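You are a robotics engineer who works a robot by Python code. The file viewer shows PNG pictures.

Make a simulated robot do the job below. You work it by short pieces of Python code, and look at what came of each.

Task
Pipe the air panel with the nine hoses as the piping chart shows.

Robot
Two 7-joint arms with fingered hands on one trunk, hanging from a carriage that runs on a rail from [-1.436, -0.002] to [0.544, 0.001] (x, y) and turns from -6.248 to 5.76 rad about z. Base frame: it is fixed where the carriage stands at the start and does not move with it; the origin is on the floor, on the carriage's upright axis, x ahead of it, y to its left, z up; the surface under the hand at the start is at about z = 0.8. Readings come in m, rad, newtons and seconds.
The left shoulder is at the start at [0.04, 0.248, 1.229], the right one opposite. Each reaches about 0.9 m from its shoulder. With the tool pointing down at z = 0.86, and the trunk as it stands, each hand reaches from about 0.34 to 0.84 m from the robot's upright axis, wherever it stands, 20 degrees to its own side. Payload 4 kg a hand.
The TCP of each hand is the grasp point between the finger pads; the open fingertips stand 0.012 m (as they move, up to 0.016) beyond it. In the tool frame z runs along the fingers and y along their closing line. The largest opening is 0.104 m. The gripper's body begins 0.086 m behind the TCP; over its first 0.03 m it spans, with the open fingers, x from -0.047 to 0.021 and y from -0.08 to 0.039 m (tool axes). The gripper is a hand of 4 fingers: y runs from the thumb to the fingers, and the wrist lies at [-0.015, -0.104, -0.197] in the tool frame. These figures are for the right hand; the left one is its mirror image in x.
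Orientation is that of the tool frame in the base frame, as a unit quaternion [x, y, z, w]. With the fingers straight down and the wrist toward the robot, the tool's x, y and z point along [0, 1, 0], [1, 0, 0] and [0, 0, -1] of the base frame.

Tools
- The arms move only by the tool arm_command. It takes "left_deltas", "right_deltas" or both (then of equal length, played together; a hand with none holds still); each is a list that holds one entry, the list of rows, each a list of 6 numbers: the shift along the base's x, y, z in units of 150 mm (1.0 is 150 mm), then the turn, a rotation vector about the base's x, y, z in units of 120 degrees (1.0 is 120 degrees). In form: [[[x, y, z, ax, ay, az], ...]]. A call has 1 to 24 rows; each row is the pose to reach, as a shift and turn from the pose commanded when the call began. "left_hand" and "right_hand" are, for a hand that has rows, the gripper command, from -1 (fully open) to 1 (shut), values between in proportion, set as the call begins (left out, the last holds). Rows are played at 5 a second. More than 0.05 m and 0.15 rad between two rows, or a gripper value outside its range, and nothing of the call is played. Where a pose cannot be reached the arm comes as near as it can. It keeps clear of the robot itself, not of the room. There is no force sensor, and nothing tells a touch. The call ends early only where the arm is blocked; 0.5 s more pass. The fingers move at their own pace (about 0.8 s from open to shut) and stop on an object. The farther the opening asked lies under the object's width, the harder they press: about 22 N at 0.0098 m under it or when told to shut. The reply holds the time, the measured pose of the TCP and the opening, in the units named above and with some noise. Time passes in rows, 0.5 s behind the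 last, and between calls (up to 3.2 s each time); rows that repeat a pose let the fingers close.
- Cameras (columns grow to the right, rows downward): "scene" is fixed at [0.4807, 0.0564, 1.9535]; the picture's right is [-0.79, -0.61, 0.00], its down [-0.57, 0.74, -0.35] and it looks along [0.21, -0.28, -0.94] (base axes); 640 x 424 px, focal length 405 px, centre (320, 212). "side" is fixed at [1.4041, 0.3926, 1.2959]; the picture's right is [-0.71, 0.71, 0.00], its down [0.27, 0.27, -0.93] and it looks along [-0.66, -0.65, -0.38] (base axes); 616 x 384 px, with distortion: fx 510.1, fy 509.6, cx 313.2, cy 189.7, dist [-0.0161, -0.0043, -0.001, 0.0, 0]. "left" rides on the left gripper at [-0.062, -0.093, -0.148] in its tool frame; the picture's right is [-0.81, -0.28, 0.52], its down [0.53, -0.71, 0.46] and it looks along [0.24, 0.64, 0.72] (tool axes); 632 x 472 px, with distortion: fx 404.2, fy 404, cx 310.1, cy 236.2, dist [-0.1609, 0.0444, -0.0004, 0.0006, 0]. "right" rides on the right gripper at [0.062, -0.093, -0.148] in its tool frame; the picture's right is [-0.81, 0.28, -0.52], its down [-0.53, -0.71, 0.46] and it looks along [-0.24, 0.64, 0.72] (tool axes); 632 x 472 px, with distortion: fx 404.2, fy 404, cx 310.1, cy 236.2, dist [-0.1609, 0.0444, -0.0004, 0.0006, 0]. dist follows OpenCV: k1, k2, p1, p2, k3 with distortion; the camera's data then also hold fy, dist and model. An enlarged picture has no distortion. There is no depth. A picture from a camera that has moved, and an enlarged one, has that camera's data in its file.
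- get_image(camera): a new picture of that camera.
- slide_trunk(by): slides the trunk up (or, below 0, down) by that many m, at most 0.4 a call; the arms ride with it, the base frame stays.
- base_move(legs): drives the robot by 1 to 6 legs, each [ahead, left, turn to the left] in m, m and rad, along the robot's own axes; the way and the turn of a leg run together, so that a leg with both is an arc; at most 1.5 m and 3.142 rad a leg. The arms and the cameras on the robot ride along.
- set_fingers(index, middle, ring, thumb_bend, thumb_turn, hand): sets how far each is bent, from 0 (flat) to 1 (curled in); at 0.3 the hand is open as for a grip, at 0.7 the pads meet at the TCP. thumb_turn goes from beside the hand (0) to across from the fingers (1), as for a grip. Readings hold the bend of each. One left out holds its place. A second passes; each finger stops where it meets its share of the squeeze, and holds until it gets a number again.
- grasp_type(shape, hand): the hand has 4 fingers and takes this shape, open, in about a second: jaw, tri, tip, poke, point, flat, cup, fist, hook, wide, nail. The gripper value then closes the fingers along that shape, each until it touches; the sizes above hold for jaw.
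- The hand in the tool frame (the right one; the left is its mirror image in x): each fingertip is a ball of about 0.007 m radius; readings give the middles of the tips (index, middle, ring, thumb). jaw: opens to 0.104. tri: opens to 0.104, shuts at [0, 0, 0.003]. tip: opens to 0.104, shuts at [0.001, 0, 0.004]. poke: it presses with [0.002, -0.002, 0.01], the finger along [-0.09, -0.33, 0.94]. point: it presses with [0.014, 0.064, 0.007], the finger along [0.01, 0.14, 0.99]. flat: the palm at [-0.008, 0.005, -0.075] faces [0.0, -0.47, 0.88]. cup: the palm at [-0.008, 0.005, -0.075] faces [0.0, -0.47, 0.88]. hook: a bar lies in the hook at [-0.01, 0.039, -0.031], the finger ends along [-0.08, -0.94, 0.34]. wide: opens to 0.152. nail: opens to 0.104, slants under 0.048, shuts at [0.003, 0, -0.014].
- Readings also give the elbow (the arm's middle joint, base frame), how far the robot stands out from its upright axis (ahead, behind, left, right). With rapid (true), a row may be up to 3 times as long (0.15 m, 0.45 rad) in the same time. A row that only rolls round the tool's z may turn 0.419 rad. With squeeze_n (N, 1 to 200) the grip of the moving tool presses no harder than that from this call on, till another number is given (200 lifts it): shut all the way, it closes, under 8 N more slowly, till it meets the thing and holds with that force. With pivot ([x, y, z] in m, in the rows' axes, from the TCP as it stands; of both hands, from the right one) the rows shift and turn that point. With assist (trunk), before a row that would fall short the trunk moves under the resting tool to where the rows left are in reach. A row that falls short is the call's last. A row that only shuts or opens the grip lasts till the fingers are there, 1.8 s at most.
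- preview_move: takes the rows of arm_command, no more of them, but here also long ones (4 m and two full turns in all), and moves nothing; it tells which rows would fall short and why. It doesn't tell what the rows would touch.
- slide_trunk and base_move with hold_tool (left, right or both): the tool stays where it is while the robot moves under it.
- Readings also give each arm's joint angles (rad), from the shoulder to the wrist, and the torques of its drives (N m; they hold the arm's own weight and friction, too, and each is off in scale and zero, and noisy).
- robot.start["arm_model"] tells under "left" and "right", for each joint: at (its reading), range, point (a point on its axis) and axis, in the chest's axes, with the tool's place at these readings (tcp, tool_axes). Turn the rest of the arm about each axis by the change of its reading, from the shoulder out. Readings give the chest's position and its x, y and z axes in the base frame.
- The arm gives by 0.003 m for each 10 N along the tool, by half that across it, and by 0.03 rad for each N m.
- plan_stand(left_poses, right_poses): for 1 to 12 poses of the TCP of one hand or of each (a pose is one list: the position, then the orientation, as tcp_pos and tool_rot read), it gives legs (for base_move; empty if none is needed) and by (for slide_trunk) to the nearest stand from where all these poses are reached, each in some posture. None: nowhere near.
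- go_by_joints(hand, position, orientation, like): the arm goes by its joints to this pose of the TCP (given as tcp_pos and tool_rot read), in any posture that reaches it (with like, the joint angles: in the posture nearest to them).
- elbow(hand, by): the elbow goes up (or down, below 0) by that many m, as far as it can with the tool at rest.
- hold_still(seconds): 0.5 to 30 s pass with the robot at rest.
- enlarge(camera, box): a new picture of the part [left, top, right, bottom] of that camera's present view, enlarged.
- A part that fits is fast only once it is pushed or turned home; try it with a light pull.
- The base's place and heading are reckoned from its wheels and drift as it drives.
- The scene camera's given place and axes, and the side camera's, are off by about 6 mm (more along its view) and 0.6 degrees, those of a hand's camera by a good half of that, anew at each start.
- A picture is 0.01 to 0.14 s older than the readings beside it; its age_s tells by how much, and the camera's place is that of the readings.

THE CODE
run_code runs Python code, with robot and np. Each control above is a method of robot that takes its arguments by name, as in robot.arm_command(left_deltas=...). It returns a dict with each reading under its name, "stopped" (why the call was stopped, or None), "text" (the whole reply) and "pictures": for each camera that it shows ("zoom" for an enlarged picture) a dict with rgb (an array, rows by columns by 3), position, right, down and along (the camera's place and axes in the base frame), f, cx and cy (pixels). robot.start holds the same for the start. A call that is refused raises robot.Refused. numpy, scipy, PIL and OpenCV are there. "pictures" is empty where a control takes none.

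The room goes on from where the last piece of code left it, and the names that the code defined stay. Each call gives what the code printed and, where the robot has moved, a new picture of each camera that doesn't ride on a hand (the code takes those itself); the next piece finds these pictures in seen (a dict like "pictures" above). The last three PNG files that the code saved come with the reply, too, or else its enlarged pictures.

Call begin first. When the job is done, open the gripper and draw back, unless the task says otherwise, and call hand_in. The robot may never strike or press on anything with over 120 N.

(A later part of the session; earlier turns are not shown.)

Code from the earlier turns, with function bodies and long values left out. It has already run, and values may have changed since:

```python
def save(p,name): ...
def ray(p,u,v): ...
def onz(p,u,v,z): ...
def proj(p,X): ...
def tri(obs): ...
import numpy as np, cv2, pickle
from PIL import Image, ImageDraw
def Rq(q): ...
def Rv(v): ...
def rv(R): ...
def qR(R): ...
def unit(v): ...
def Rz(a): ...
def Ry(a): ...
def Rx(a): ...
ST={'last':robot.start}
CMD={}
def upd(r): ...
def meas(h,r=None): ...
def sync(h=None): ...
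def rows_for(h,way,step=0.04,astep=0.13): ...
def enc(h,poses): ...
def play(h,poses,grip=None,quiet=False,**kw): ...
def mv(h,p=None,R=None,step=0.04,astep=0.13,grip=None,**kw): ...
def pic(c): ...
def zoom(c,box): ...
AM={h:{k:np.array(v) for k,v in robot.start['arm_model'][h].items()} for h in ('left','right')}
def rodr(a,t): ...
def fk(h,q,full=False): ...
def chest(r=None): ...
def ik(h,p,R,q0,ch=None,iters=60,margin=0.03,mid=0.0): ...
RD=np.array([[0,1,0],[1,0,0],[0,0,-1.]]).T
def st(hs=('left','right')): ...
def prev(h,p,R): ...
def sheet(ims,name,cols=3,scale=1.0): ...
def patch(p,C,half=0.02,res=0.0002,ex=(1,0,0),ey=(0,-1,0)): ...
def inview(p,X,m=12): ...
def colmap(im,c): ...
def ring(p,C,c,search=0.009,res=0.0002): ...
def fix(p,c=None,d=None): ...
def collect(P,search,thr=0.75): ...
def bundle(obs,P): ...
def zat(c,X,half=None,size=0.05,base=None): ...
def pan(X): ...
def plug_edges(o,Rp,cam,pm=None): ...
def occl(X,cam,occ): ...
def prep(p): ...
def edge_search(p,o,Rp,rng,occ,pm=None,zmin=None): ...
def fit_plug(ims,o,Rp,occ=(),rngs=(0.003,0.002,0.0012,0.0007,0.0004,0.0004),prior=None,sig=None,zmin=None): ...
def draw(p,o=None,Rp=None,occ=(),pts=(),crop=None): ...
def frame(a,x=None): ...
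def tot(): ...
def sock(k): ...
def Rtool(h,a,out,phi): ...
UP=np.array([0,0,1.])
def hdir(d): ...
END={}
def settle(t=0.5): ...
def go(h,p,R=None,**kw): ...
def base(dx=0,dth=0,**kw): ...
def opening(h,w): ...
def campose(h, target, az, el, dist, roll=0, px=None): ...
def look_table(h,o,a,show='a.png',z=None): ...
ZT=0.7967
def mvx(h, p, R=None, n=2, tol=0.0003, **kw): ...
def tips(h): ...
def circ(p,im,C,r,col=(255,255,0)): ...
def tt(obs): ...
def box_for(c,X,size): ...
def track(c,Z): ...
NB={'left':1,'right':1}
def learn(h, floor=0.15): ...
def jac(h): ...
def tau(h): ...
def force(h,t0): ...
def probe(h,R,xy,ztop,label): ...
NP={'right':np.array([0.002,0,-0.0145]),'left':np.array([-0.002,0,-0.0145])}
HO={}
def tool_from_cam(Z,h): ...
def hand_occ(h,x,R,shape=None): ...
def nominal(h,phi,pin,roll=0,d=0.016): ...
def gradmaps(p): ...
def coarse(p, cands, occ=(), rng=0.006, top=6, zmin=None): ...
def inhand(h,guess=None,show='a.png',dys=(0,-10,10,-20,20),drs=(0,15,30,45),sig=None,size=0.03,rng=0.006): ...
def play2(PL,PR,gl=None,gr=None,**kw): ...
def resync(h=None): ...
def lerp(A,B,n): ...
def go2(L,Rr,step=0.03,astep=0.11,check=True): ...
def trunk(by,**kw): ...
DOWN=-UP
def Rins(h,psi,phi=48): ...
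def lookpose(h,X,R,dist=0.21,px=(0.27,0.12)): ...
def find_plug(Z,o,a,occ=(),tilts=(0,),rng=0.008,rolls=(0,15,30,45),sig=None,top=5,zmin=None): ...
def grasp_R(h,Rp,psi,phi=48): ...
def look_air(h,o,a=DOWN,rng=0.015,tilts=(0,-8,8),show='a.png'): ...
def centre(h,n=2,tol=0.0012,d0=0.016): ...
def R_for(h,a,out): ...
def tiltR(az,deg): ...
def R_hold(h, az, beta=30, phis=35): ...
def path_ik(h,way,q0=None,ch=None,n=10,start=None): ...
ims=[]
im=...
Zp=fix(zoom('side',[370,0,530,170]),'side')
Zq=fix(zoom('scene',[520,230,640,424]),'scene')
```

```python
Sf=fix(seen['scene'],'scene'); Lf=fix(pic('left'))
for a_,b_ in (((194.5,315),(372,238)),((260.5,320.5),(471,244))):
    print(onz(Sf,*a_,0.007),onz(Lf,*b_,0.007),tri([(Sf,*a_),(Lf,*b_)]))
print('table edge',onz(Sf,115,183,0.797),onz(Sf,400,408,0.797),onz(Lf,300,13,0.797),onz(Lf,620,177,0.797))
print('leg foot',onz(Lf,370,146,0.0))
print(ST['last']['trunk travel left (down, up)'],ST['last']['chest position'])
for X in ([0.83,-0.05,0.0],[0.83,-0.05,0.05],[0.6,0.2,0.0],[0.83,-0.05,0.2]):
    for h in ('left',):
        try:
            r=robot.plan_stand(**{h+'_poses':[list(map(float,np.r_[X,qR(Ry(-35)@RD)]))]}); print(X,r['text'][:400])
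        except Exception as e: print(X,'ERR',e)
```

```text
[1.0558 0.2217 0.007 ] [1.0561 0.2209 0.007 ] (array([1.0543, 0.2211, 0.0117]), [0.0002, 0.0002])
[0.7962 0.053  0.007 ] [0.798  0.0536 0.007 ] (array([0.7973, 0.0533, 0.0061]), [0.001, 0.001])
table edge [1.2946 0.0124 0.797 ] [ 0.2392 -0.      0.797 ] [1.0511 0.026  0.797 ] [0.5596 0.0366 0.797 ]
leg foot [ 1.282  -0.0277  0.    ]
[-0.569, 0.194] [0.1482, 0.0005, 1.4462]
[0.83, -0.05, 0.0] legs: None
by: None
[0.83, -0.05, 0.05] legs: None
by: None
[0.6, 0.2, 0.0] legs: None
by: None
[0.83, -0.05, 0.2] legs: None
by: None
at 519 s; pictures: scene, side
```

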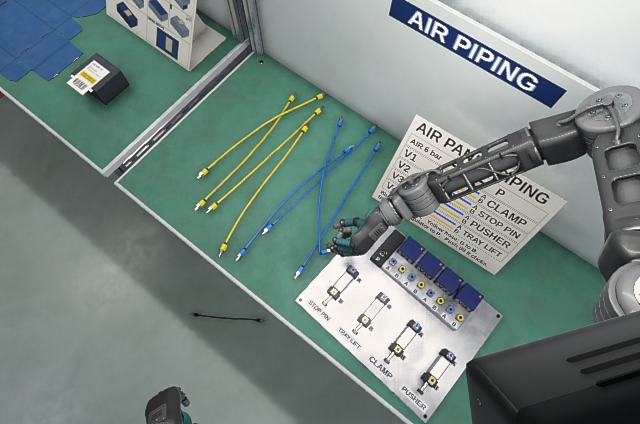

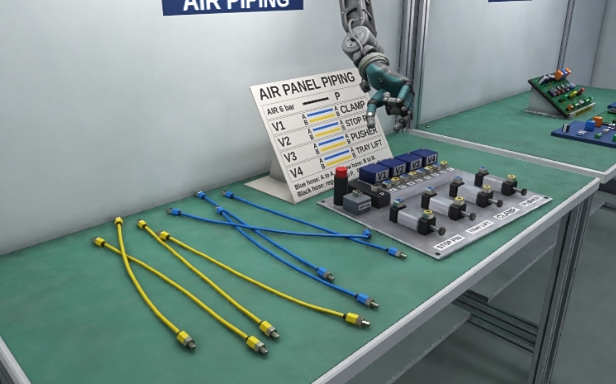

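```python
Sd=fix(seen['side'],'side')
def ony(p,u,v,y): o,d=ray(p,u,v); return o+d*(y-o[1])/d[1]
print('posts',ony(Sd,415,100,-0.66),ony(Sd,565,60,-0.66), onz(Sd,412,131,0.797),onz(Sd,560,82,0.797))
q=AM['left']['at'].copy()
for q4 in (0.035,0.1,0.2,0.3,0.4):
    q[3]=q4; x,T,P,A=fk('left',q,True); print(q4,np.linalg.norm(P[5]-P[1]))
mv('right',[0.64,-0.18,1.12]); 
c,_=chest(); pl,Rl=campose('left',c+[0,0,-0.12],50,-5,0.6,0); print(pl)
for az,el,d in ((50,-5,0.6),(60,0,0.55),(70,0,0.6),(60,-15,0.55)):
    for roll in (0,60,-60,120,-120,180):
        pl,Rl=campose('left',c+[0,0,-0.12],az,el,d,roll); q,e,P=path_ik('left',[(pl,Rl)],n=8)
        if e<0.002: print(az,el,d,roll,pl,np.round(q,2))
save(zoom('side',[440,20,616,200]),'a.png')
```

```text
posts [-0.1742 -0.66    0.8983] [-1.6196 -0.66    0.9085] [-0.1238 -0.629   0.797 ] [-1.5563 -0.6435  0.797 ]
0.035 0.6770166634762641
0.1 0.6782749047661775
0.2 0.6788138122681736
0.3 0.6776587035779568
0.4 0.6748124795387758
[0.4723 0.2828 1.27  ]
50 -5 0.6 0 [0.4723 0.2828 1.27  ] [ 0.56  1.17 -0.74  1.66  2.83 -1.9  -1.61]
50 -5 0.6 -60 [0.4313 0.3117 1.2217] [ 0.57  1.19 -0.95  1.59  2.74 -1.92 -0.81]
50 -5 0.6 -120 [0.3811 0.3559 1.2406] [ 0.57  1.38 -1.14  1.65  2.74 -1.98  0.01]
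60 0 0.55 60 [0.3802 0.3029 1.3747] [ 2.86  2.32 -2.51  2.13  2.83 -1.94 -2.  ]
60 0 0.55 -60 [0.3518 0.3193 1.2588] [ 1.68  1.64 -2.17  1.96  2.83 -1.7  -0.95]
60 0 0.55 -120 [0.2938 0.3528 1.2777] [ 0.45  1.81 -1.2   2.    2.83 -1.75 -0.22]
60 0 0.55 180 [0.2791 0.3613 1.3452] [ 0.84  2.03 -1.5   2.11  2.83 -1.93  0.89]
70 0 0.6 0 [0.3573 0.3798 1.3072] [ 2.16  2.05 -2.23  1.95  2.83 -1.91 -1.55]
70 0 0.6 -60 [0.3104 0.3968 1.2588] [ 1.37  1.87 -1.92  1.87  2.83 -1.83 -1.05]
70 0 0.6 -120 [0.2476 0.4197 1.2777] [ 0.66  1.96 -1.56  1.89  2.83 -1.86 -0.39]
60 -15 0.55 0 [0.3861 0.279  1.2101] [-0.24  1.2  -0.22  1.82  2.83 -1.8  -1.81]
60 -15 0.55 -60 [0.3366 0.2931 1.1633] [ 0.21  1.32 -0.98  1.72  2.83 -1.75 -1.14]
60 -15 0.55 -120 [0.2811 0.3308 1.1816] [ 0.25  1.45 -1.23  1.75  2.81 -1.8  -0.34]
60 -15 0.55 180 [0.2751 0.3544 1.2467] [ 0.55  1.69 -1.57  1.89  2.83 -1.9   0.64]
at 520 s; pictures: scene, side, a.png
```

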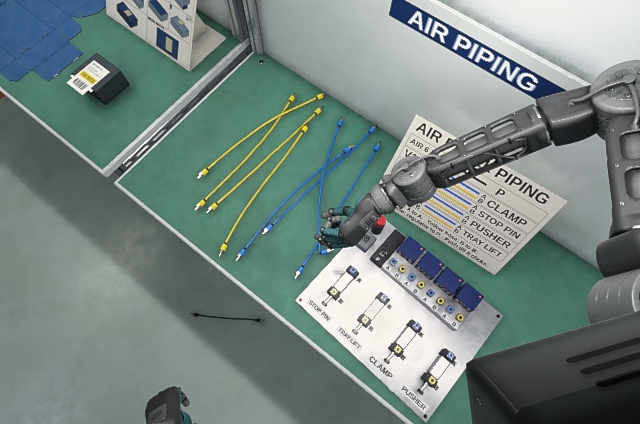

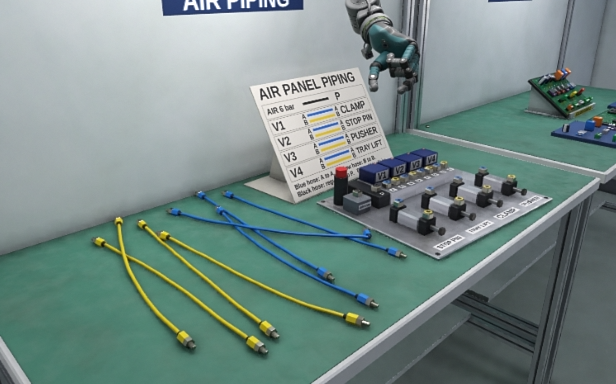

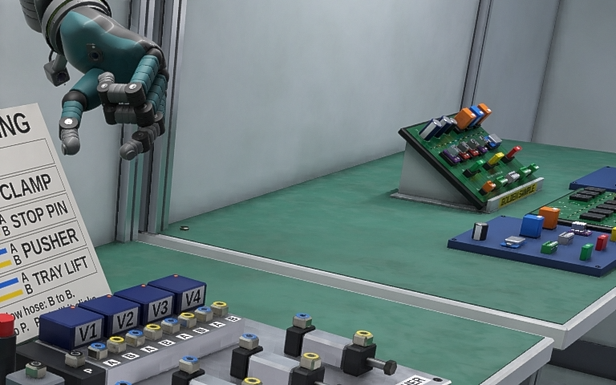

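```python
W=np.array([0.015,-0.1044,-0.1973])
for b in (0.0,0.15,0.3,0.45):
    r=upd(robot.set_fingers(hand='left',index=b,middle=b,ring=b,thumb_bend=0.3+b)); ft=np.array(r['left_fingertips']); print(b,ft.tolist(),np.round(np.linalg.norm(ft-W,axis=1),4))
upd(robot.grasp_type(shape='tip',hand='left')); mv('left',grip=0.5)
go2(([0.62,0.30,1.30],Rz(-20)@RD),([0.66,-0.25,1.32],Ry(-30)@RD)); trunk(-0.25); st()
T1=fix(zoom('side',[470,0,616,110]),'side'); save(T1,'a.png')
```

```text
0.0 [[-0.0091, 0.0722, -0.0042], [0.0099, 0.0082, -0.0229], [0.0261, 0.0024, -0.0319], [0.0055, -0.0585, 0.0005]] [0.2628 0.2077 0.1972 0.2033]
0.15 [[-0.0086, 0.0801, -0.008], [0.0098, 0.0385, -0.0046], [0.0275, 0.0292, -0.0107], [0.0019, -0.0401, 0.003]] [0.2654 0.24   0.2298 0.2108]
0.3 [[-0.0064, 0.0566, 0.0025], [0.0111, 0.0546, 0.0029], [0.0273, 0.0443, -0.0022], [-0.0016, -0.0209, 0.0027]] [0.2575 0.2557 0.2456 0.2174]
0.45 [[-0.0067, 0.0406, 0.0055], [0.011, 0.04, 0.0036], [0.0273, 0.0401, -0.0002], [-0.0042, 0.0012, -0.0006]] [0.2502 0.2474 0.2447 0.2241]
left [0.6196, 0.3008, 1.0495] q [1.011, 1.435, -0.833, 2.225, 1.353, -1.169, 0.449] elb [0.2571, 0.566, 1.1798] open 0.0247
right [0.6597, -0.2494, 1.0699] q [0.353, 1.031, -0.307, 2.468, 0.36, -1.297, 0.922] elb [0.276, -0.5204, 1.0413] open 0.0381
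base [0.1505, 0.0031, 0.004] chest [0.1497, -0.0004, 1.1972] out [0.545, 0.094, 0.64, 0.603] t 537.3
at 537 s; pictures: scene, side, a.png
```

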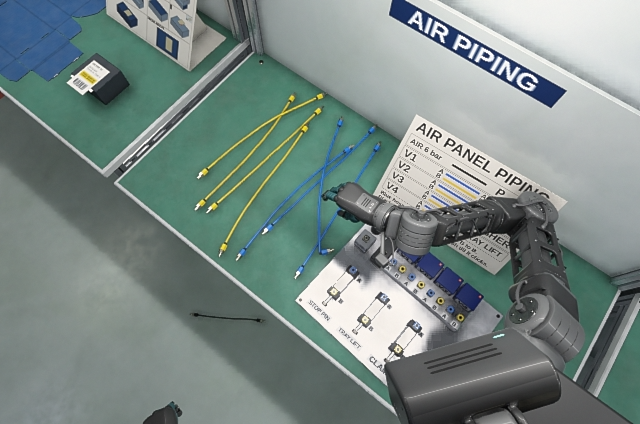

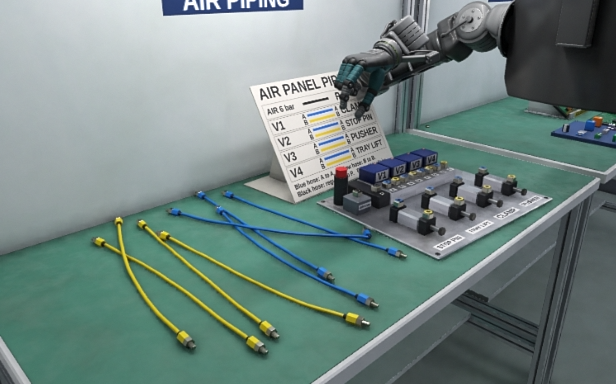

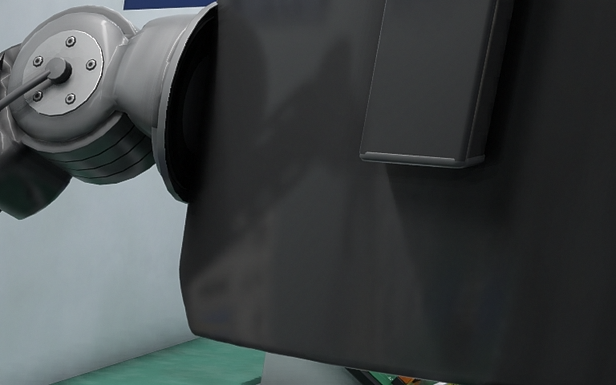

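```python
def shifted(p,dx):
    q=dict(p); q['position']=p['position']-np.array(dx); return q
c1,_=chest(); Ta=fix(zoom('side',[480,50,616,135]),'side')
trunk(0.12); c2,_=chest(); Tb=fix(zoom('side',[480,0,616,85]),'side')
sheet([Ta,Tb],'a.png',2); print(c1,c2)
save(zoom('scene',[0,0,240,130]),'b.png')
```

```text
[ 0.1497 -0.0004  1.1972] [0.1487 0.001  1.3154]
at 540 s; pictures: scene, side, a.png, b.png
```

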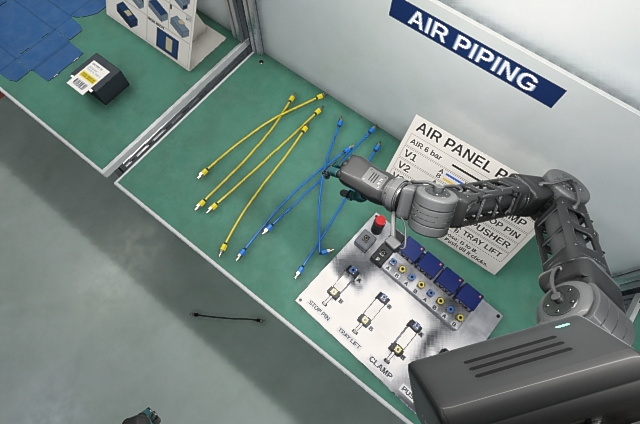

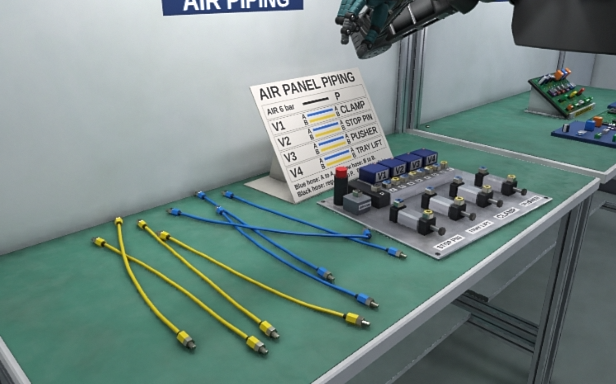

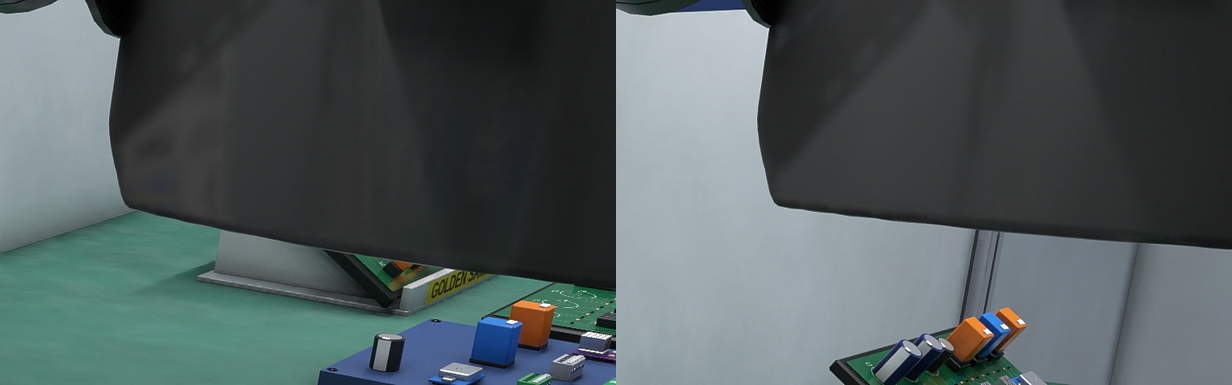

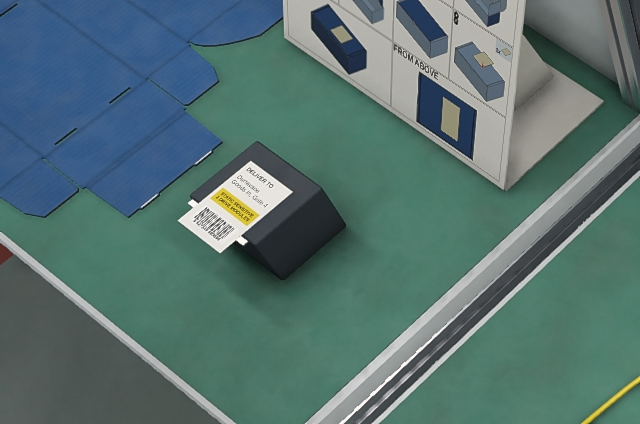

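```python
X,e=tri([(shifted(Ta,c1),128,206),(shifted(Tb,c2),777-616,205)]); print('corner rel chest',X,e)
X2,e=tri([(shifted(Ta,c1),109,125),(shifted(Tb,c2),758-616,122)]); print('bulge',X2,e)
for u,v in ((300,243),(450,268),(610,289)): print(onz(shifted(Ta,c1),u,v,X[2]))
for xf in (0.06,0.08,0.10):
    o_,d_=ray(shifted(Ta,c1),128,206); print(xf,o_+d_*(xf-o_[0])/d_[0])
print(ST['last']['text'])
```

```text
corner rel chest [ 0.0478 -0.1479 -0.1537] [0.0008, 0.0008]
bulge [ 0.0395 -0.1685 -0.1138] [0.0006, 0.0006]
[ 0.0736 -0.0443 -0.1537]
[ 0.0775  0.029  -0.1537]
[ 0.0692  0.0968 -0.1537]
0.06 [ 0.06   -0.1416 -0.1512]
0.08 [ 0.08   -0.1327 -0.147 ]
0.1 [ 0.1    -0.1238 -0.1429]
time: 539.9
left_tcp_pos: [0.6206, 0.3008, 1.1696]
left_tool_rot: [0.819, 0.574, 0.002, 0.0]
left_opening: 0.0247
left_shape: tip
left_bend: [0.59, 0.93, 0.95, 0.61, 1.0]
left_fingertips: [[0.0, 0.0203, 0.0042], [0.0076, -0.0041, -0.0468], [0.0245, -0.0067, -0.0554], [0.0002, -0.0204, 0.0036]]
left_joint angles: [0.984, 1.429, -0.799, 2.222, 1.354, -1.18, 0.443]
left_joint torques: [8.76, 4.73, 8.89, -0.87, -0.21, 0.35, 0.05]
left_elbow: [0.2595, 0.5647, 1.2952]
right_tcp_pos: [0.6596, -0.2507, 1.1896]
right_tool_rot: [0.683, 0.683, 0.183, 0.184]
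right_opening: 0.0381
right_shape: tip
right_bend: [0.56, 0.93, 0.95, 0.55, 1.0]
right_fingertips: [[-0.0004, 0.025, 0.0045], [-0.0086, -0.0039, -0.0479], [-0.0251, -0.0067, -0.0557], [-0.0005, -0.0257, 0.0028]]
right_joint angles: [0.356, 1.028, -0.305, 2.47, 0.363, -1.302, 0.916]
right_joint torques: [10.15, 7.11, 6.63, 3.6, -0.53, 0.52, 0.04]
right_elbow: [0.2775, -0.5217, 1.1604]
trunk travel left (down, up): [-0.439, 0.324]
robot x, y, heading: [0.1505, 0.0031, 0.004]
stands out: [0.545, 0.094, 0.64, 0.602]
chest position: [0.1487, 0.001, 1.3154]
chest axes: [[1.0, 0.0, 0.0], [0.0, 1.0, 0.0], [0.0, 0.0, 1.0]]
at 540 s; pictures: none, as the robot has not moved
```

```python
def R_reach(h,az,tipdir=None):
    s=1 if h=='right' else -1
    g=unit([0.014*s,0.185,0.189] if tipdir is None else tipdir); y=np.array([0,1,0.]); y=unit(y-g*(y@g)); w=hdir(az)
    return np.c_[DOWN,w,np.cross(DOWN,w)]@np.c_[g,y,np.cross(g,y)].T
WR={'left':np.array([0.015,-0.1044,-0.1973]),'right':np.array([-0.015,-0.1044,-0.1973])}
def shoulder(h):
    c,C=chest(); return c+C@np.array([0.04,0.2483 if h=='left' else -0.2483,0])
R=R_reach('left',0); sh=shoulder('left'); print(sh)
for L in (0.60,0.64,0.66,0.67,0.675,0.678):
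    p=sh+DOWN*L-R@WR['left']
    way=[(np.array([0.55,0.33,0.85]),RD),(np.array([0.35,0.3,0.62]),Ry(25)@RD),(p,R)]
    t=robot.preview_move(left_deltas=[enc('left',rows_for('left',way,0.09,0.3))])['text']; print(L,p,t[:420],'\n')
```

```text
[0.1887 0.2493 1.3154]
0.6 [0.1252 0.2489 0.5009] every row is in reach
left fingertips at the last pose, as now bent (base frame): [[0.136, 0.248, 0.484], [0.155, 0.252, 0.538], [0.159, 0.269, 0.546], [0.107, 0.248, 0.514]] 

0.64 [0.1252 0.2489 0.4609] every row is in reach
left fingertips at the last pose, as now bent (base frame): [[0.136, 0.248, 0.444], [0.155, 0.252, 0.498], [0.159, 0.269, 0.506], [0.107, 0.248, 0.474]] 

0.66 [0.1252 0.2489 0.4409] every row is in reach
left fingertips at the last pose, as now bent (base frame): [[0.136, 0.248, 0.424], [0.155, 0.252, 0.478], [0.159, 0.269, 0.486], [0.107, 0.248, 0.454]] 

0.67 [0.1252 0.2489 0.4309] every row is in reach
left fingertips at the last pose, as now bent (base frame): [[0.136, 0.248, 0.414], [0.155, 0.252, 0.468], [0.159, 0.269, 0.476], [0.107, 0.248, 0.444]] 

0.675 [0.1252 0.2489 0.4259] every row is in reach
left fingertips at the last pose, as now bent (base frame): [[0.136, 0.248, 0.409], [0.155, 0.252, 0.463], [0.159, 0.269, 0.471], [0.107, 0.248, 0.439]] 

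0.678 [0.1252 0.2489 0.4229] every row is in reach
left fingertips at the last pose, as now bent (base frame): [[0.136, 0.248, 0.406], [0.155, 0.252, 0.46], [0.159, 0.269, 0.468], [0.107, 0.248, 0.436]]
at 540 s; pictures: scene, side
```

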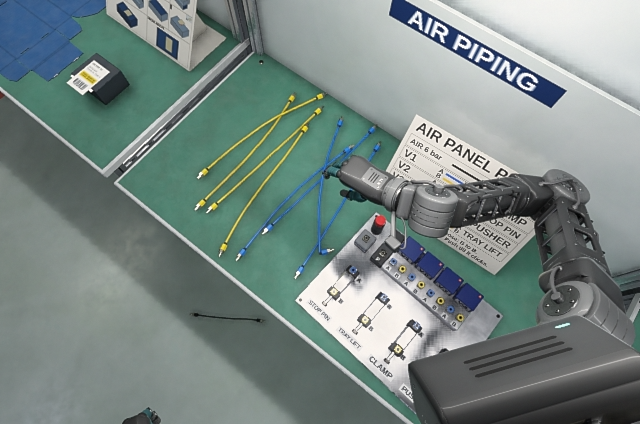

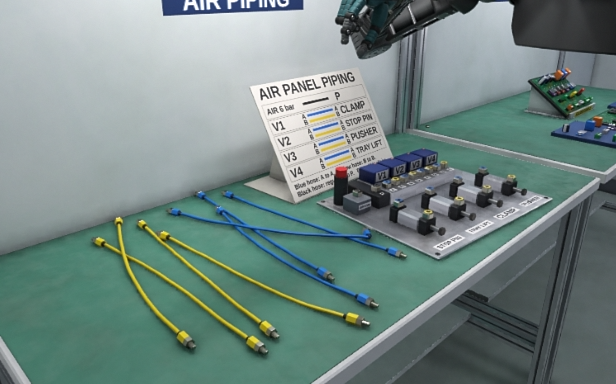

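```python
p=sh+DOWN*0.64-R@WR['left']
play('left',rows_for('left',[(np.array([0.55,0.33,0.85]),RD)])); ims=[pic('left')]
play('left',rows_for('left',[(np.array([0.35,0.3,0.62]),Ry(25)@RD),(p,R)])); settle(); st(['left']); ims.append(pic('left'))
for L in (0.66,0.67,0.676,0.680,0.685):
    r=mv('left',sh+DOWN*L-R@WR['left'],R,step=0.01); settle(); x,Q=meas('left')
    print(L,'wrist below shoulder',round(chest()[0][2]-(x+Q@WR['left'])[2],4),'chest',chest()[0],r['left_joint angles'])
for b in (0.0,0.1,0.2,0.3):
    for k in range(2): r=upd(robot.set_fingers(hand='left',index=b,middle=b,ring=b,thumb_bend=0.55+b*1.5))
    ft=np.array(r['left_fingertips']); print(b,ft.tolist(),np.round(np.linalg.norm(ft-W,axis=1),4))
sheet(ims,'a.png',2)
```

```text
left [0.1228, 0.249, 0.4608] q [0.014, 0.44, -1.611, 0.843, 0.278, -0.471, 1.307] elb [0.1917, 0.3605, 1.0107] open 0.0247
base [0.1505, 0.0031, 0.004] chest [0.1503, -0.0003, 1.3172] out [0.545, 0.094, 0.425, 0.602] t 546.2
0.66 wrist below shoulder 0.6626 chest [ 0.1503 -0.0004  1.3172] [0.016, 0.328, -1.623, 0.628, 0.358, -0.372, 1.236]
0.67 wrist below shoulder 0.673 chest [ 0.1503 -0.0004  1.3172] [0.012, 0.239, -1.639, 0.464, 0.442, -0.298, 1.161]
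0.676 wrist below shoulder 0.6775 chest [ 0.1503 -0.0003  1.3172] [0.01, 0.169, -1.653, 0.328, 0.564, -0.241, 1.051]
0.68 wrist below shoulder 0.6797 chest [ 0.1503 -0.0003  1.3174] [0.003, 0.087, -1.648, 0.169, 0.78, -0.182, 0.827]
0.685 wrist below shoulder 0.6797 chest [ 0.1503 -0.0004  1.3174] [0.003, 0.087, -1.648, 0.169, 0.777, -0.182, 0.829]
0.0 [[-0.0106, 0.0903, -0.0181], [0.01, 0.038, -0.0058], [0.0269, 0.0263, -0.0124], [0.0013, -0.0281, 0.0031]] [0.2658 0.2387 0.2267 0.2149]
0.1 [[-0.0092, 0.0876, -0.0139], [0.0101, 0.0875, -0.0048], [0.0304, 0.0774, -0.0097], [-0.0016, -0.0086, 0.0028]] [0.2666 0.2719 0.2617 0.2225]
0.2 [[-0.0077, 0.0716, -0.0038], [0.0108, 0.0764, -0.0004], [0.0288, 0.0745, -0.0063], [0.0029, 0.0098, -0.0053]] [0.2626 0.2673 0.2621 0.2237]
0.3 [[-0.0061, 0.055, 0.004], [0.0112, 0.0586, 0.0045], [0.0286, 0.059, 0.0002], [-0.0022, 0.028, -0.0176]] [0.2576 0.2594 0.2567 0.2239]
at 563 s; pictures: scene, side, a.png
```

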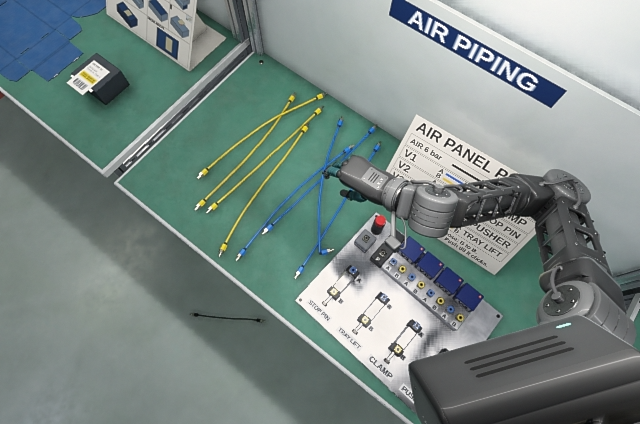

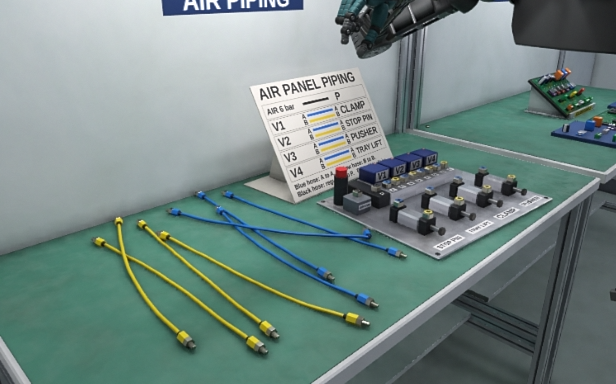

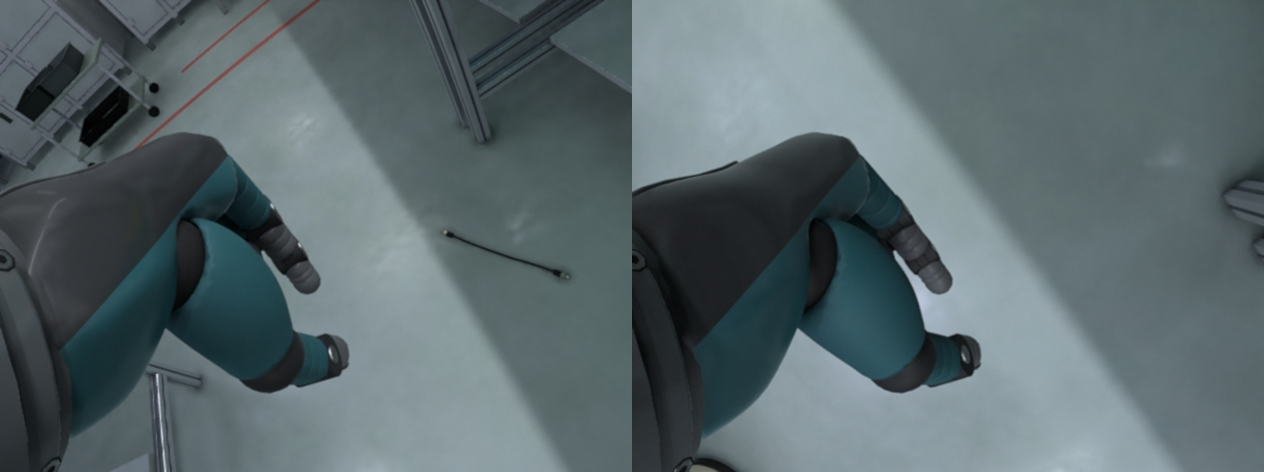

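```python
upd(robot.grasp_type(shape='nail',hand='left')); mv('left',grip=0.5)
resync('left')
play('left',rows_for('left',[(sh+DOWN*0.6-R@WR['left'],R),(np.array([0.35,0.3,0.62]),Ry(25)@RD),(np.array([0.55,0.33,0.85]),RD),(np.array([0.62,0.25,1.0]),RD)])); st()
def pose_of(h,q):
    p,T=fk(h,q); c,C=chest(); return C@p+c,C@T
for q in ([1.9,0.1,0,1.3,0,0,0],[1.75,0.15,-0.3,1.5,0,-0.3,0],[1.8,0.1,-0.2,1.2,0,-0.6,0.3]):
    p,T=pose_of('right',q); print(q,p,(fk('right',q,True)[2]+chest()[0])[[3,5]])
```

```text
left [0.6233, 0.2525, 1.0006] q [0.874, 1.22, -1.201, 2.238, 0.63, -1.157, 1.134] elb [0.3044, 0.5412, 1.2373] open 0.0263
right [0.66, -0.2495, 1.1901] q [0.347, 1.03, -0.305, 2.468, 0.356, -1.295, 0.92] elb [0.2767, -0.5252, 1.1627] open 0.0381
base [0.1505, 0.0031, 0.004] chest [0.15, -0.0009, 1.3181] out [0.545, 0.094, 0.617, 0.602] t 571.7
[1.9, 0.1, 0, 1.3, 0, 0, 0] [ 0.5184 -0.2884  2.0265] [[ 0.4855 -0.2816  1.4516]
 [ 0.495  -0.294   1.8041]]
[1.75, 0.15, -0.3, 1.5, 0, -0.3, 0] [ 0.5997 -0.1416  1.9431] [[ 0.5017 -0.2887  1.4045]
 [ 0.5115 -0.1952  1.7446]]
[1.8, 0.1, -0.2, 1.2, 0, -0.6, 0.3] [ 0.7602 -0.2045  1.8965] [[ 0.4981 -0.2755  1.421 ]
 [ 0.5849 -0.2286  1.7597]]
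at 572 s; pictures: scene, side
```

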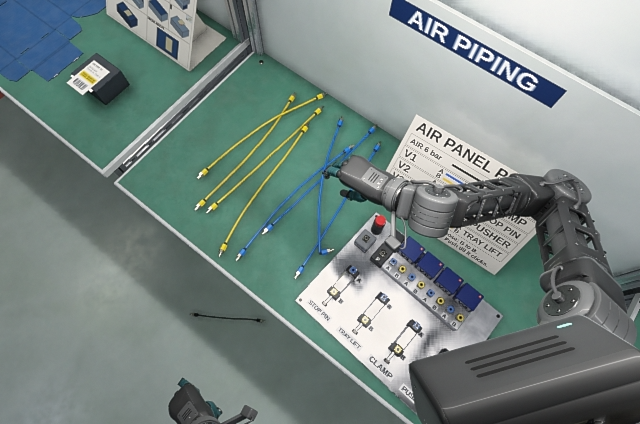

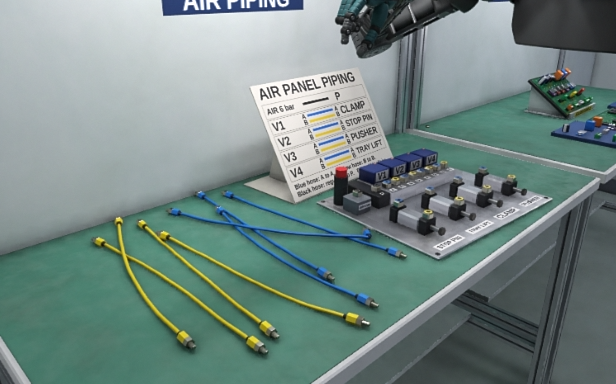

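```python
def base(dx=0,dth=0,**kw):
    x,y,th=ST['last']['robot x, y, heading']; legs=[]
    if abs(dx)>1e-4: legs.append([float(dx*np.cos(th)),float(-dx*np.sin(th)),0.0])
    if abs(dth)>1e-4: legs.append([0.0,0.0,float(np.radians(dth))])
    r=upd(robot.base_move(legs=legs,**kw)); settle(); resync()
    if r['stopped']: print('!! base',r['stopped'])
    return r
def look_table(h,o,a,show='a.png',z0=None,rng=0.015,tilts=(0,)):
    o=np.array(o,float); z0=ZT+0.007 if z0 is None else z0; o[2]=z0
    Z=zat(h,o-a*0.01,size=0.04); C=[]; x,R=tool_from_cam(Z,h); occ=hand_occ(h,x,R)
    for yw in (0,-10,10,-20,20):
        for pt in tilts:
            Q=Rz(yw)@frame(a)@Rx(pt); C.append((o-a*0.013+Q[:,2]*0.013,Q))
    F=[]
    for s,o1,Q in coarse(Z,C,occ,rng,3):
        d=o1-Z['position']; o1=Z['position']+d*(z0+0.013*Q[2,2]-Z['position'][2])/d[2]
        F.append(fit_plug([Z],o1,Q,occ,rngs=(0.002,0.001,0.0007,0.0004,0.0004),sig=[0.01,0.01,0.0008,0.1,0.2,0.15]))
    o1,Q,s=max(F,key=lambda r:r[2]); im=draw(Z,o1,Q,occ)
    if show: Image.fromarray(im).save(show)
    print('plug',o1,'moved',np.round((o1-o)*1000,1),'axis',np.round(Q[:,2],2),'corner tilt',round(np.degrees(np.arcsin(Q[2,0]))),'score',round(s,2))
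    return o1,Q,s,im
def Rnail(h,a,case):
    a=unit(np.array(a)*[1,1,0]); return Rtool(h,a if case=='B' else -a,UP,90)
def nail_look(h,o,a,case,**kw):
    Rn=Rnail(h,a,case); p=lookpose(h,np.array(o)-a*0.01,Rn,0.23,px=(0.3,0.0))
    r=go(h,p,Rn,grip=0.5)
    if r is None: return
    learn(h); settle(); return look_table(h,o,a,**kw)
def nail_pick(h,o,Q,case,d=0.016,lift=0.03):
    a=Q[:,2]; Rn=Rnail(h,a,case); c=o-a*d; g=c-Rn@NP[h]; g[2]=c[2]-0.0145
    mv(h,g+UP*0.035,Rn); learn(h); mv(h,g+UP*0.008,step=0.01); learn(h); t0=tau(h)
    mv(h,g-UP*0.0015,step=0.004); F=force(h,t0)
    mv(h,grip=1.0,squeeze_n=6); settle(); o1=ST['last'][h+'_opening']
    mv(h,g+UP*0.012,step=0.005); mv(h,grip=1.0,squeeze_n=200); mv(h,g+UP*lift,step=0.008); settle()
    print('nail pick F',np.round(F,1),'opening',o1,ST['last'][h+'_opening'])
    x,R=CMD[h]; HO[h]=(NP[h]+[0,0,0.002]+Rn.T@a*d,Rn.T@Q)
mv('right',[0.62,-0.25,1.25]); base(0.18); st()
o,a=END['Y1f']; o,Q,s,im=nail_look('left',o,a,'A',show=None)
nail_pick('left',o,Q,'A'); im2=inhand('left',None,None,dys=(0,-10,10),drs=(0,15,-15),sig=[0.001]*3+[0.2]*3)
sheet([im,im2,zat('side',o,size=0.05)],'a.png',2)
```

```text
!! right stopped: None err 0.0477 0.0
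 -0.05]
right_elbow: [0.2791, -0.5226, 1.1742]
right hand out of reach, approached as far as the arm can: row 1 (row 1: joint 4 at its end (1 is at the shoulder); short by 0.011 m and 0.0 rad)
right joints allow a turn about the tool's z of: [0.698, -4.189]
trunk travel left (down, up): [-0.439, 0.324]
robot x, y, heading: [0.1505, 0.0031, 0.004]
stands out: [0.536, 0.094, 0.617, 0.605]
chest position: [0.15, -0.0008, 1.3181]
chest axes: [[1.0, 0.0, 0.0], [0.0, 1.0, 0.0001], [0.0, -0.0001, 1.0]]
left [0.8004, 0.2525, 1.0002] q [0.874, 1.222, -1.201, 2.239, 0.632, -1.157, 1.136] elb [0.4791, 0.5426, 1.239] open 0.0263
right [0.8247, -0.2483, 1.2101] q [0.377, 1.045, -0.267, 2.51, 0.419, -1.353, 0.918] elb [0.455, -0.5278, 1.1706] open 0.0381
base [0.3267, 0.0014, -0.003] chest [0.3268, 0.0019, 1.3183] out [0.536, 0.094, 0.617, 0.605] t 574.8
plug [ 0.8825 -0.021   0.8054] moved [1.1 3.2 1.7] axis [-0.26  0.96 -0.03] corner tilt -1 score 0.82
nail pick F [-4.8  3.3  9.2] opening 0.0145 0.0088
left pinch pt [ -1.9  -1.6 -10.9] phi -94.8 skew -0.1 roll(30=flat) 14 score 0.78
at 585 s; pictures: scene, side, a.png
```

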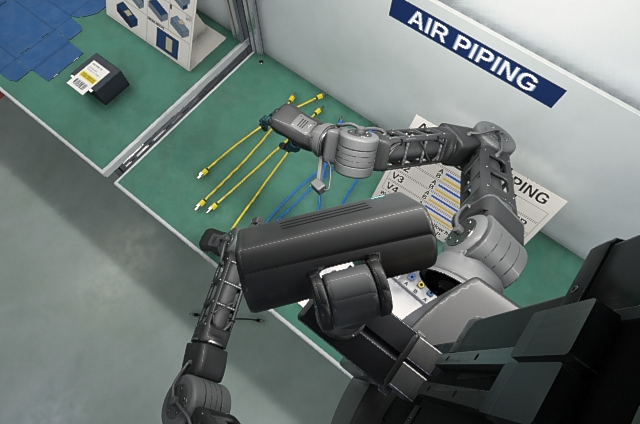

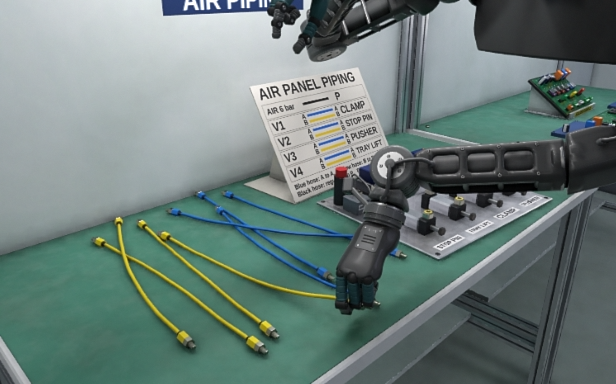

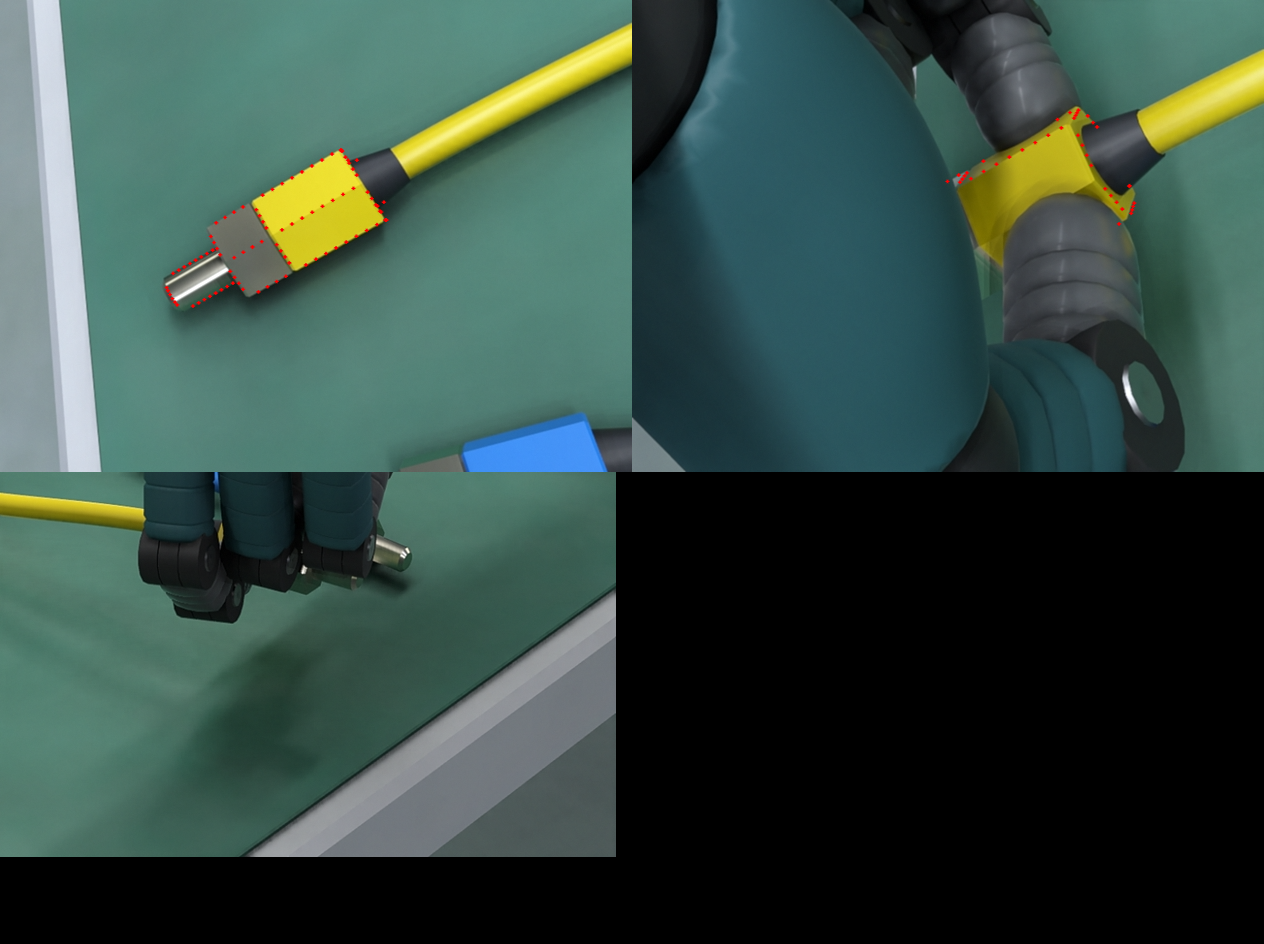

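```python
go('right',[1.05,-0.40,1.30],Ry(-45)@RD); st(['right'])
go('left',[0.90,-0.10,1.05],step=0.02); go('left',[0.92,-0.16,1.29],Ry(-25)@CMD['left'][1],step=0.02); st(['left'])
ims=[]
for i in range(5):
    settle(1.0 if i==0 else 25.0)
    ims.append(inhand('left',None,None,dys=(0,-15,15,-30,30),drs=(0,15),sig=[0.001]*3+[0.2]*3))
ims.append(zat('side',[0.93,-0.25,1.03],size=0.25))
sheet(ims,'a.png',3,0.66)
```

```text
right [1.0475, -0.3999, 1.301] q [0.798, 0.892, -0.344, 1.672, 0.592, -0.777, 0.426] elb [0.5402, -0.4952, 1.1892] open 0.0381
base [0.3266, 0.0014, -0.003] chest [0.3256, 0.0013, 1.3169] out [0.751, 0.094, 0.322, 0.573] t 587.4
left [0.9186, -0.1601, 1.2909] q [1.801, -0.14, -1.522, 1.318, 0.71, -1.676, 1.674] elb [0.6749, 0.173, 1.3925] open 0.0082
base [0.3267, 0.0014, -0.003] chest [0.327, 0.0014, 1.3195] out [0.751, 0.094, 0.312, 0.575] t 593.6
left pinch pt [-1.5 -0.9 -9.9] phi -96.0 skew 0.8 roll(30=flat) 17 score 0.83
left pinch pt [-1.2 -0.5 -8.8] phi -98.7 skew 0.7 roll(30=flat) 16 score 0.8
left pinch pt [-1.1 -0.5 -8.6] phi -98.9 skew 0.8 roll(30=flat) 17 score 0.86
left pinch pt [-1.2 -0.5 -8.6] phi -101.2 skew 0.8 roll(30=flat) 18 score 0.82
left pinch pt [-1.2 -0.6 -8.9] phi -101.1 skew 1.4 roll(30=flat) 18 score 0.81
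at 695 s; pictures: scene, side, a.png
```

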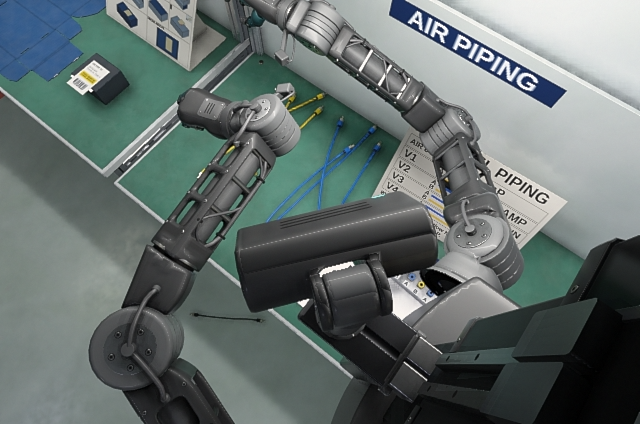

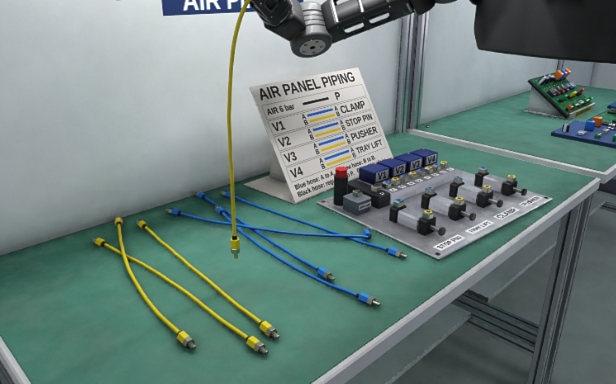

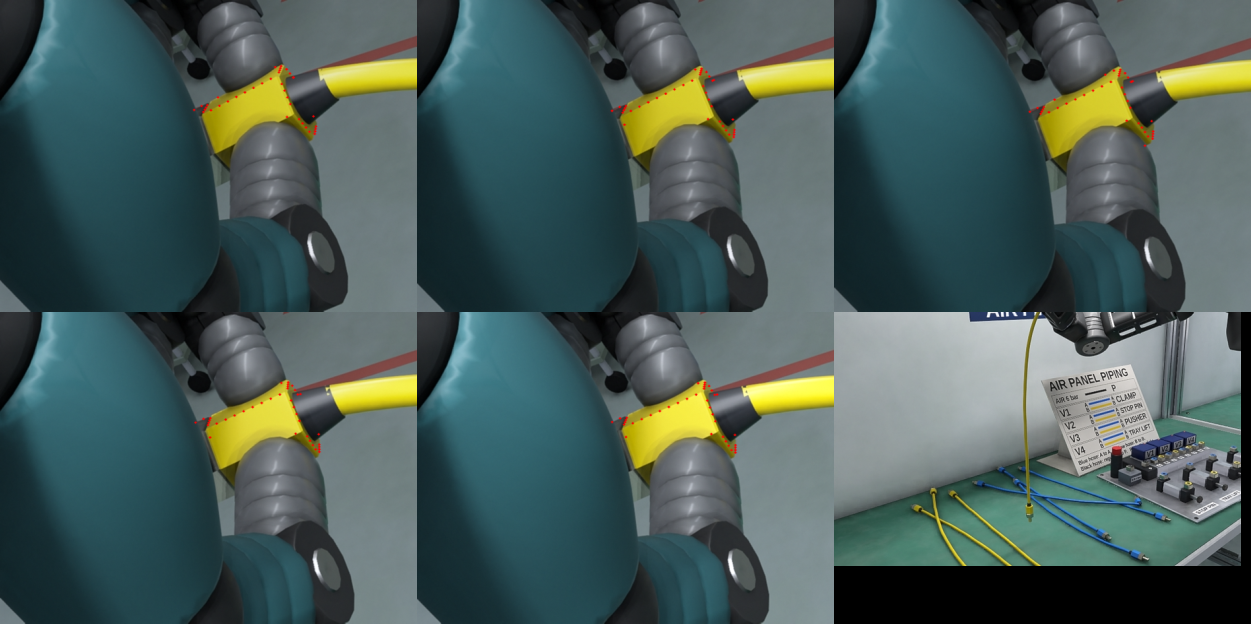

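```python
go('left',[0.88,0.15,1.29],step=0.025); 
Rd=Rz(60)@RD
go('left',[0.80,0.42,1.10],Rz(30)@RD,step=0.025); go('left',[0.72,0.42,0.95],Rd,step=0.025); st(['left'])
qp=[1.8,0.1,-0.2,0.8,0,-0.7,0.3]; p,T=pose_of('right',qp); print(p)
def joints(h,q):
    p,T=pose_of(h,q); r=upd(robot.go_by_joints(hand=h,position=list(map(float,p)),orientation=list(map(float,qR(T))),like=list(map(float,q)))); settle(); CMD[h]=(p,T); NB[h]=2; learn(h); return r
r=joints('right',qp); st()
im=inhand('left',None,None,dys=(0,-15,15),drs=(0,),sig=[0.001]*3+[0.2]*3)
```

```text
left [0.7186, 0.4191, 0.9499] q [1.182, 1.461, -1.73, 2.264, 0.56, -1.464, 2.084] elb [0.4268, 0.5658, 1.2886] open 0.0081
base [0.3267, 0.0014, -0.003] chest [0.3274, 0.0001, 1.3198] out [0.751, 0.094, 0.638, 0.575] t 703.6
[ 1.1071 -0.2561  1.7435]
left [0.7179, 0.4203, 0.9507] q [1.194, 1.461, -1.742, 2.262, 0.562, -1.463, 2.082] elb [0.4272, 0.5678, 1.2932] open 0.0081
right [1.1102, -0.2552, 1.7358] q [1.773, 0.106, -0.211, 0.817, -0.017, -0.67, 0.347] elb [0.6773, -0.2748, 1.4136] open 0.0383
base [0.3267, 0.0014, -0.003] chest [0.325, 0.0015, 1.3199] out [0.806, 0.094, 0.638, 0.336] t 706.9
left pinch pt [-1.4 -0.1 -8.6] phi -104.0 skew -1.3 roll(30=flat) 18 score 0.77
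at 707 s; pictures: scene, side, 950_zoom.png
```

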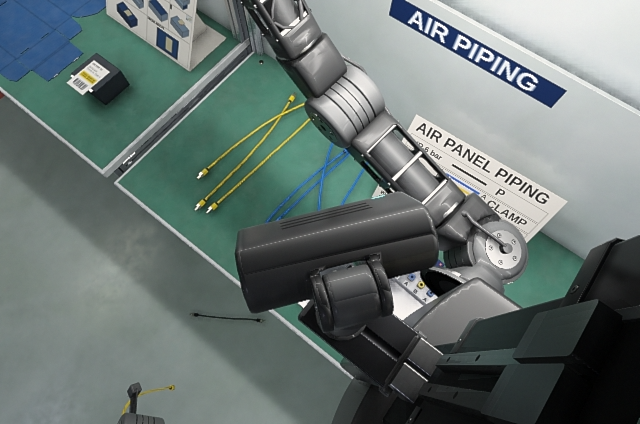

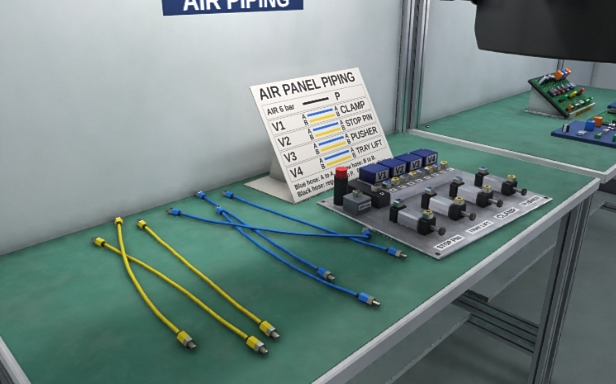

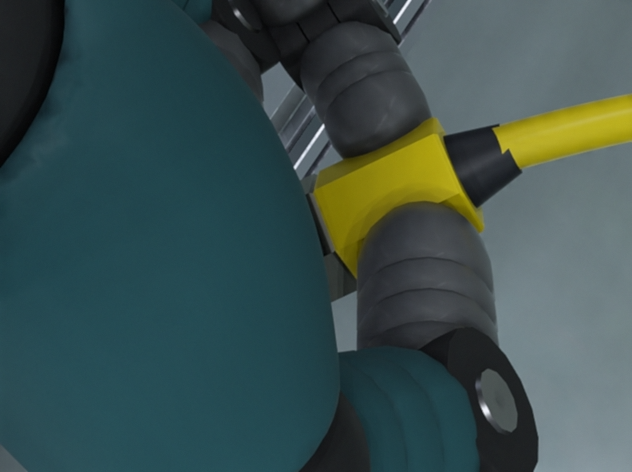

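```python
trunk(-0.27); st()
def R_low(az,tilt=30): return Rz(az)@Ry(tilt)@RD
r=go('left',[0.80,0.25,0.55],R_low(60,10),step=0.025); settle(3); st(['left'])
def floor_view(X=(0.85,0.15,0),size=0.3,name='a.png'):
    Z=zat('scene',X,size=size); save(Z,name); return Z
ZF=floor_view(); save(pic('left'),'b.png')
```

```text
left [0.7188, 0.419, 0.6803] q [1.189, 1.457, -1.744, 2.258, 0.559, -1.461, 2.086] elb [0.4283, 0.568, 1.0206] open 0.0081
right [1.1075, -0.2568, 1.4731] q [1.791, 0.098, -0.19, 0.81, -0.009, -0.7, 0.3] elb [0.6749, -0.2744, 1.1505] open 0.0381
base [0.3267, 0.0014, -0.003] chest [0.3276, 0.0013, 1.0527] out [0.803, 0.094, 0.638, 0.333] t 712.8
left [0.8004, 0.2498, 0.5507] q [1.051, 0.799, -1.721, 1.74, 0.686, -1.417, 2.248] elb [0.5775, 0.4604, 0.9213] open 0.0081
base [0.3267, 0.0014, -0.003] chest [0.3264, 0.0008, 1.049] out [0.803, 0.094, 0.533, 0.332] t 718.5
at 719 s; pictures: scene, side, a.png, b.png
```

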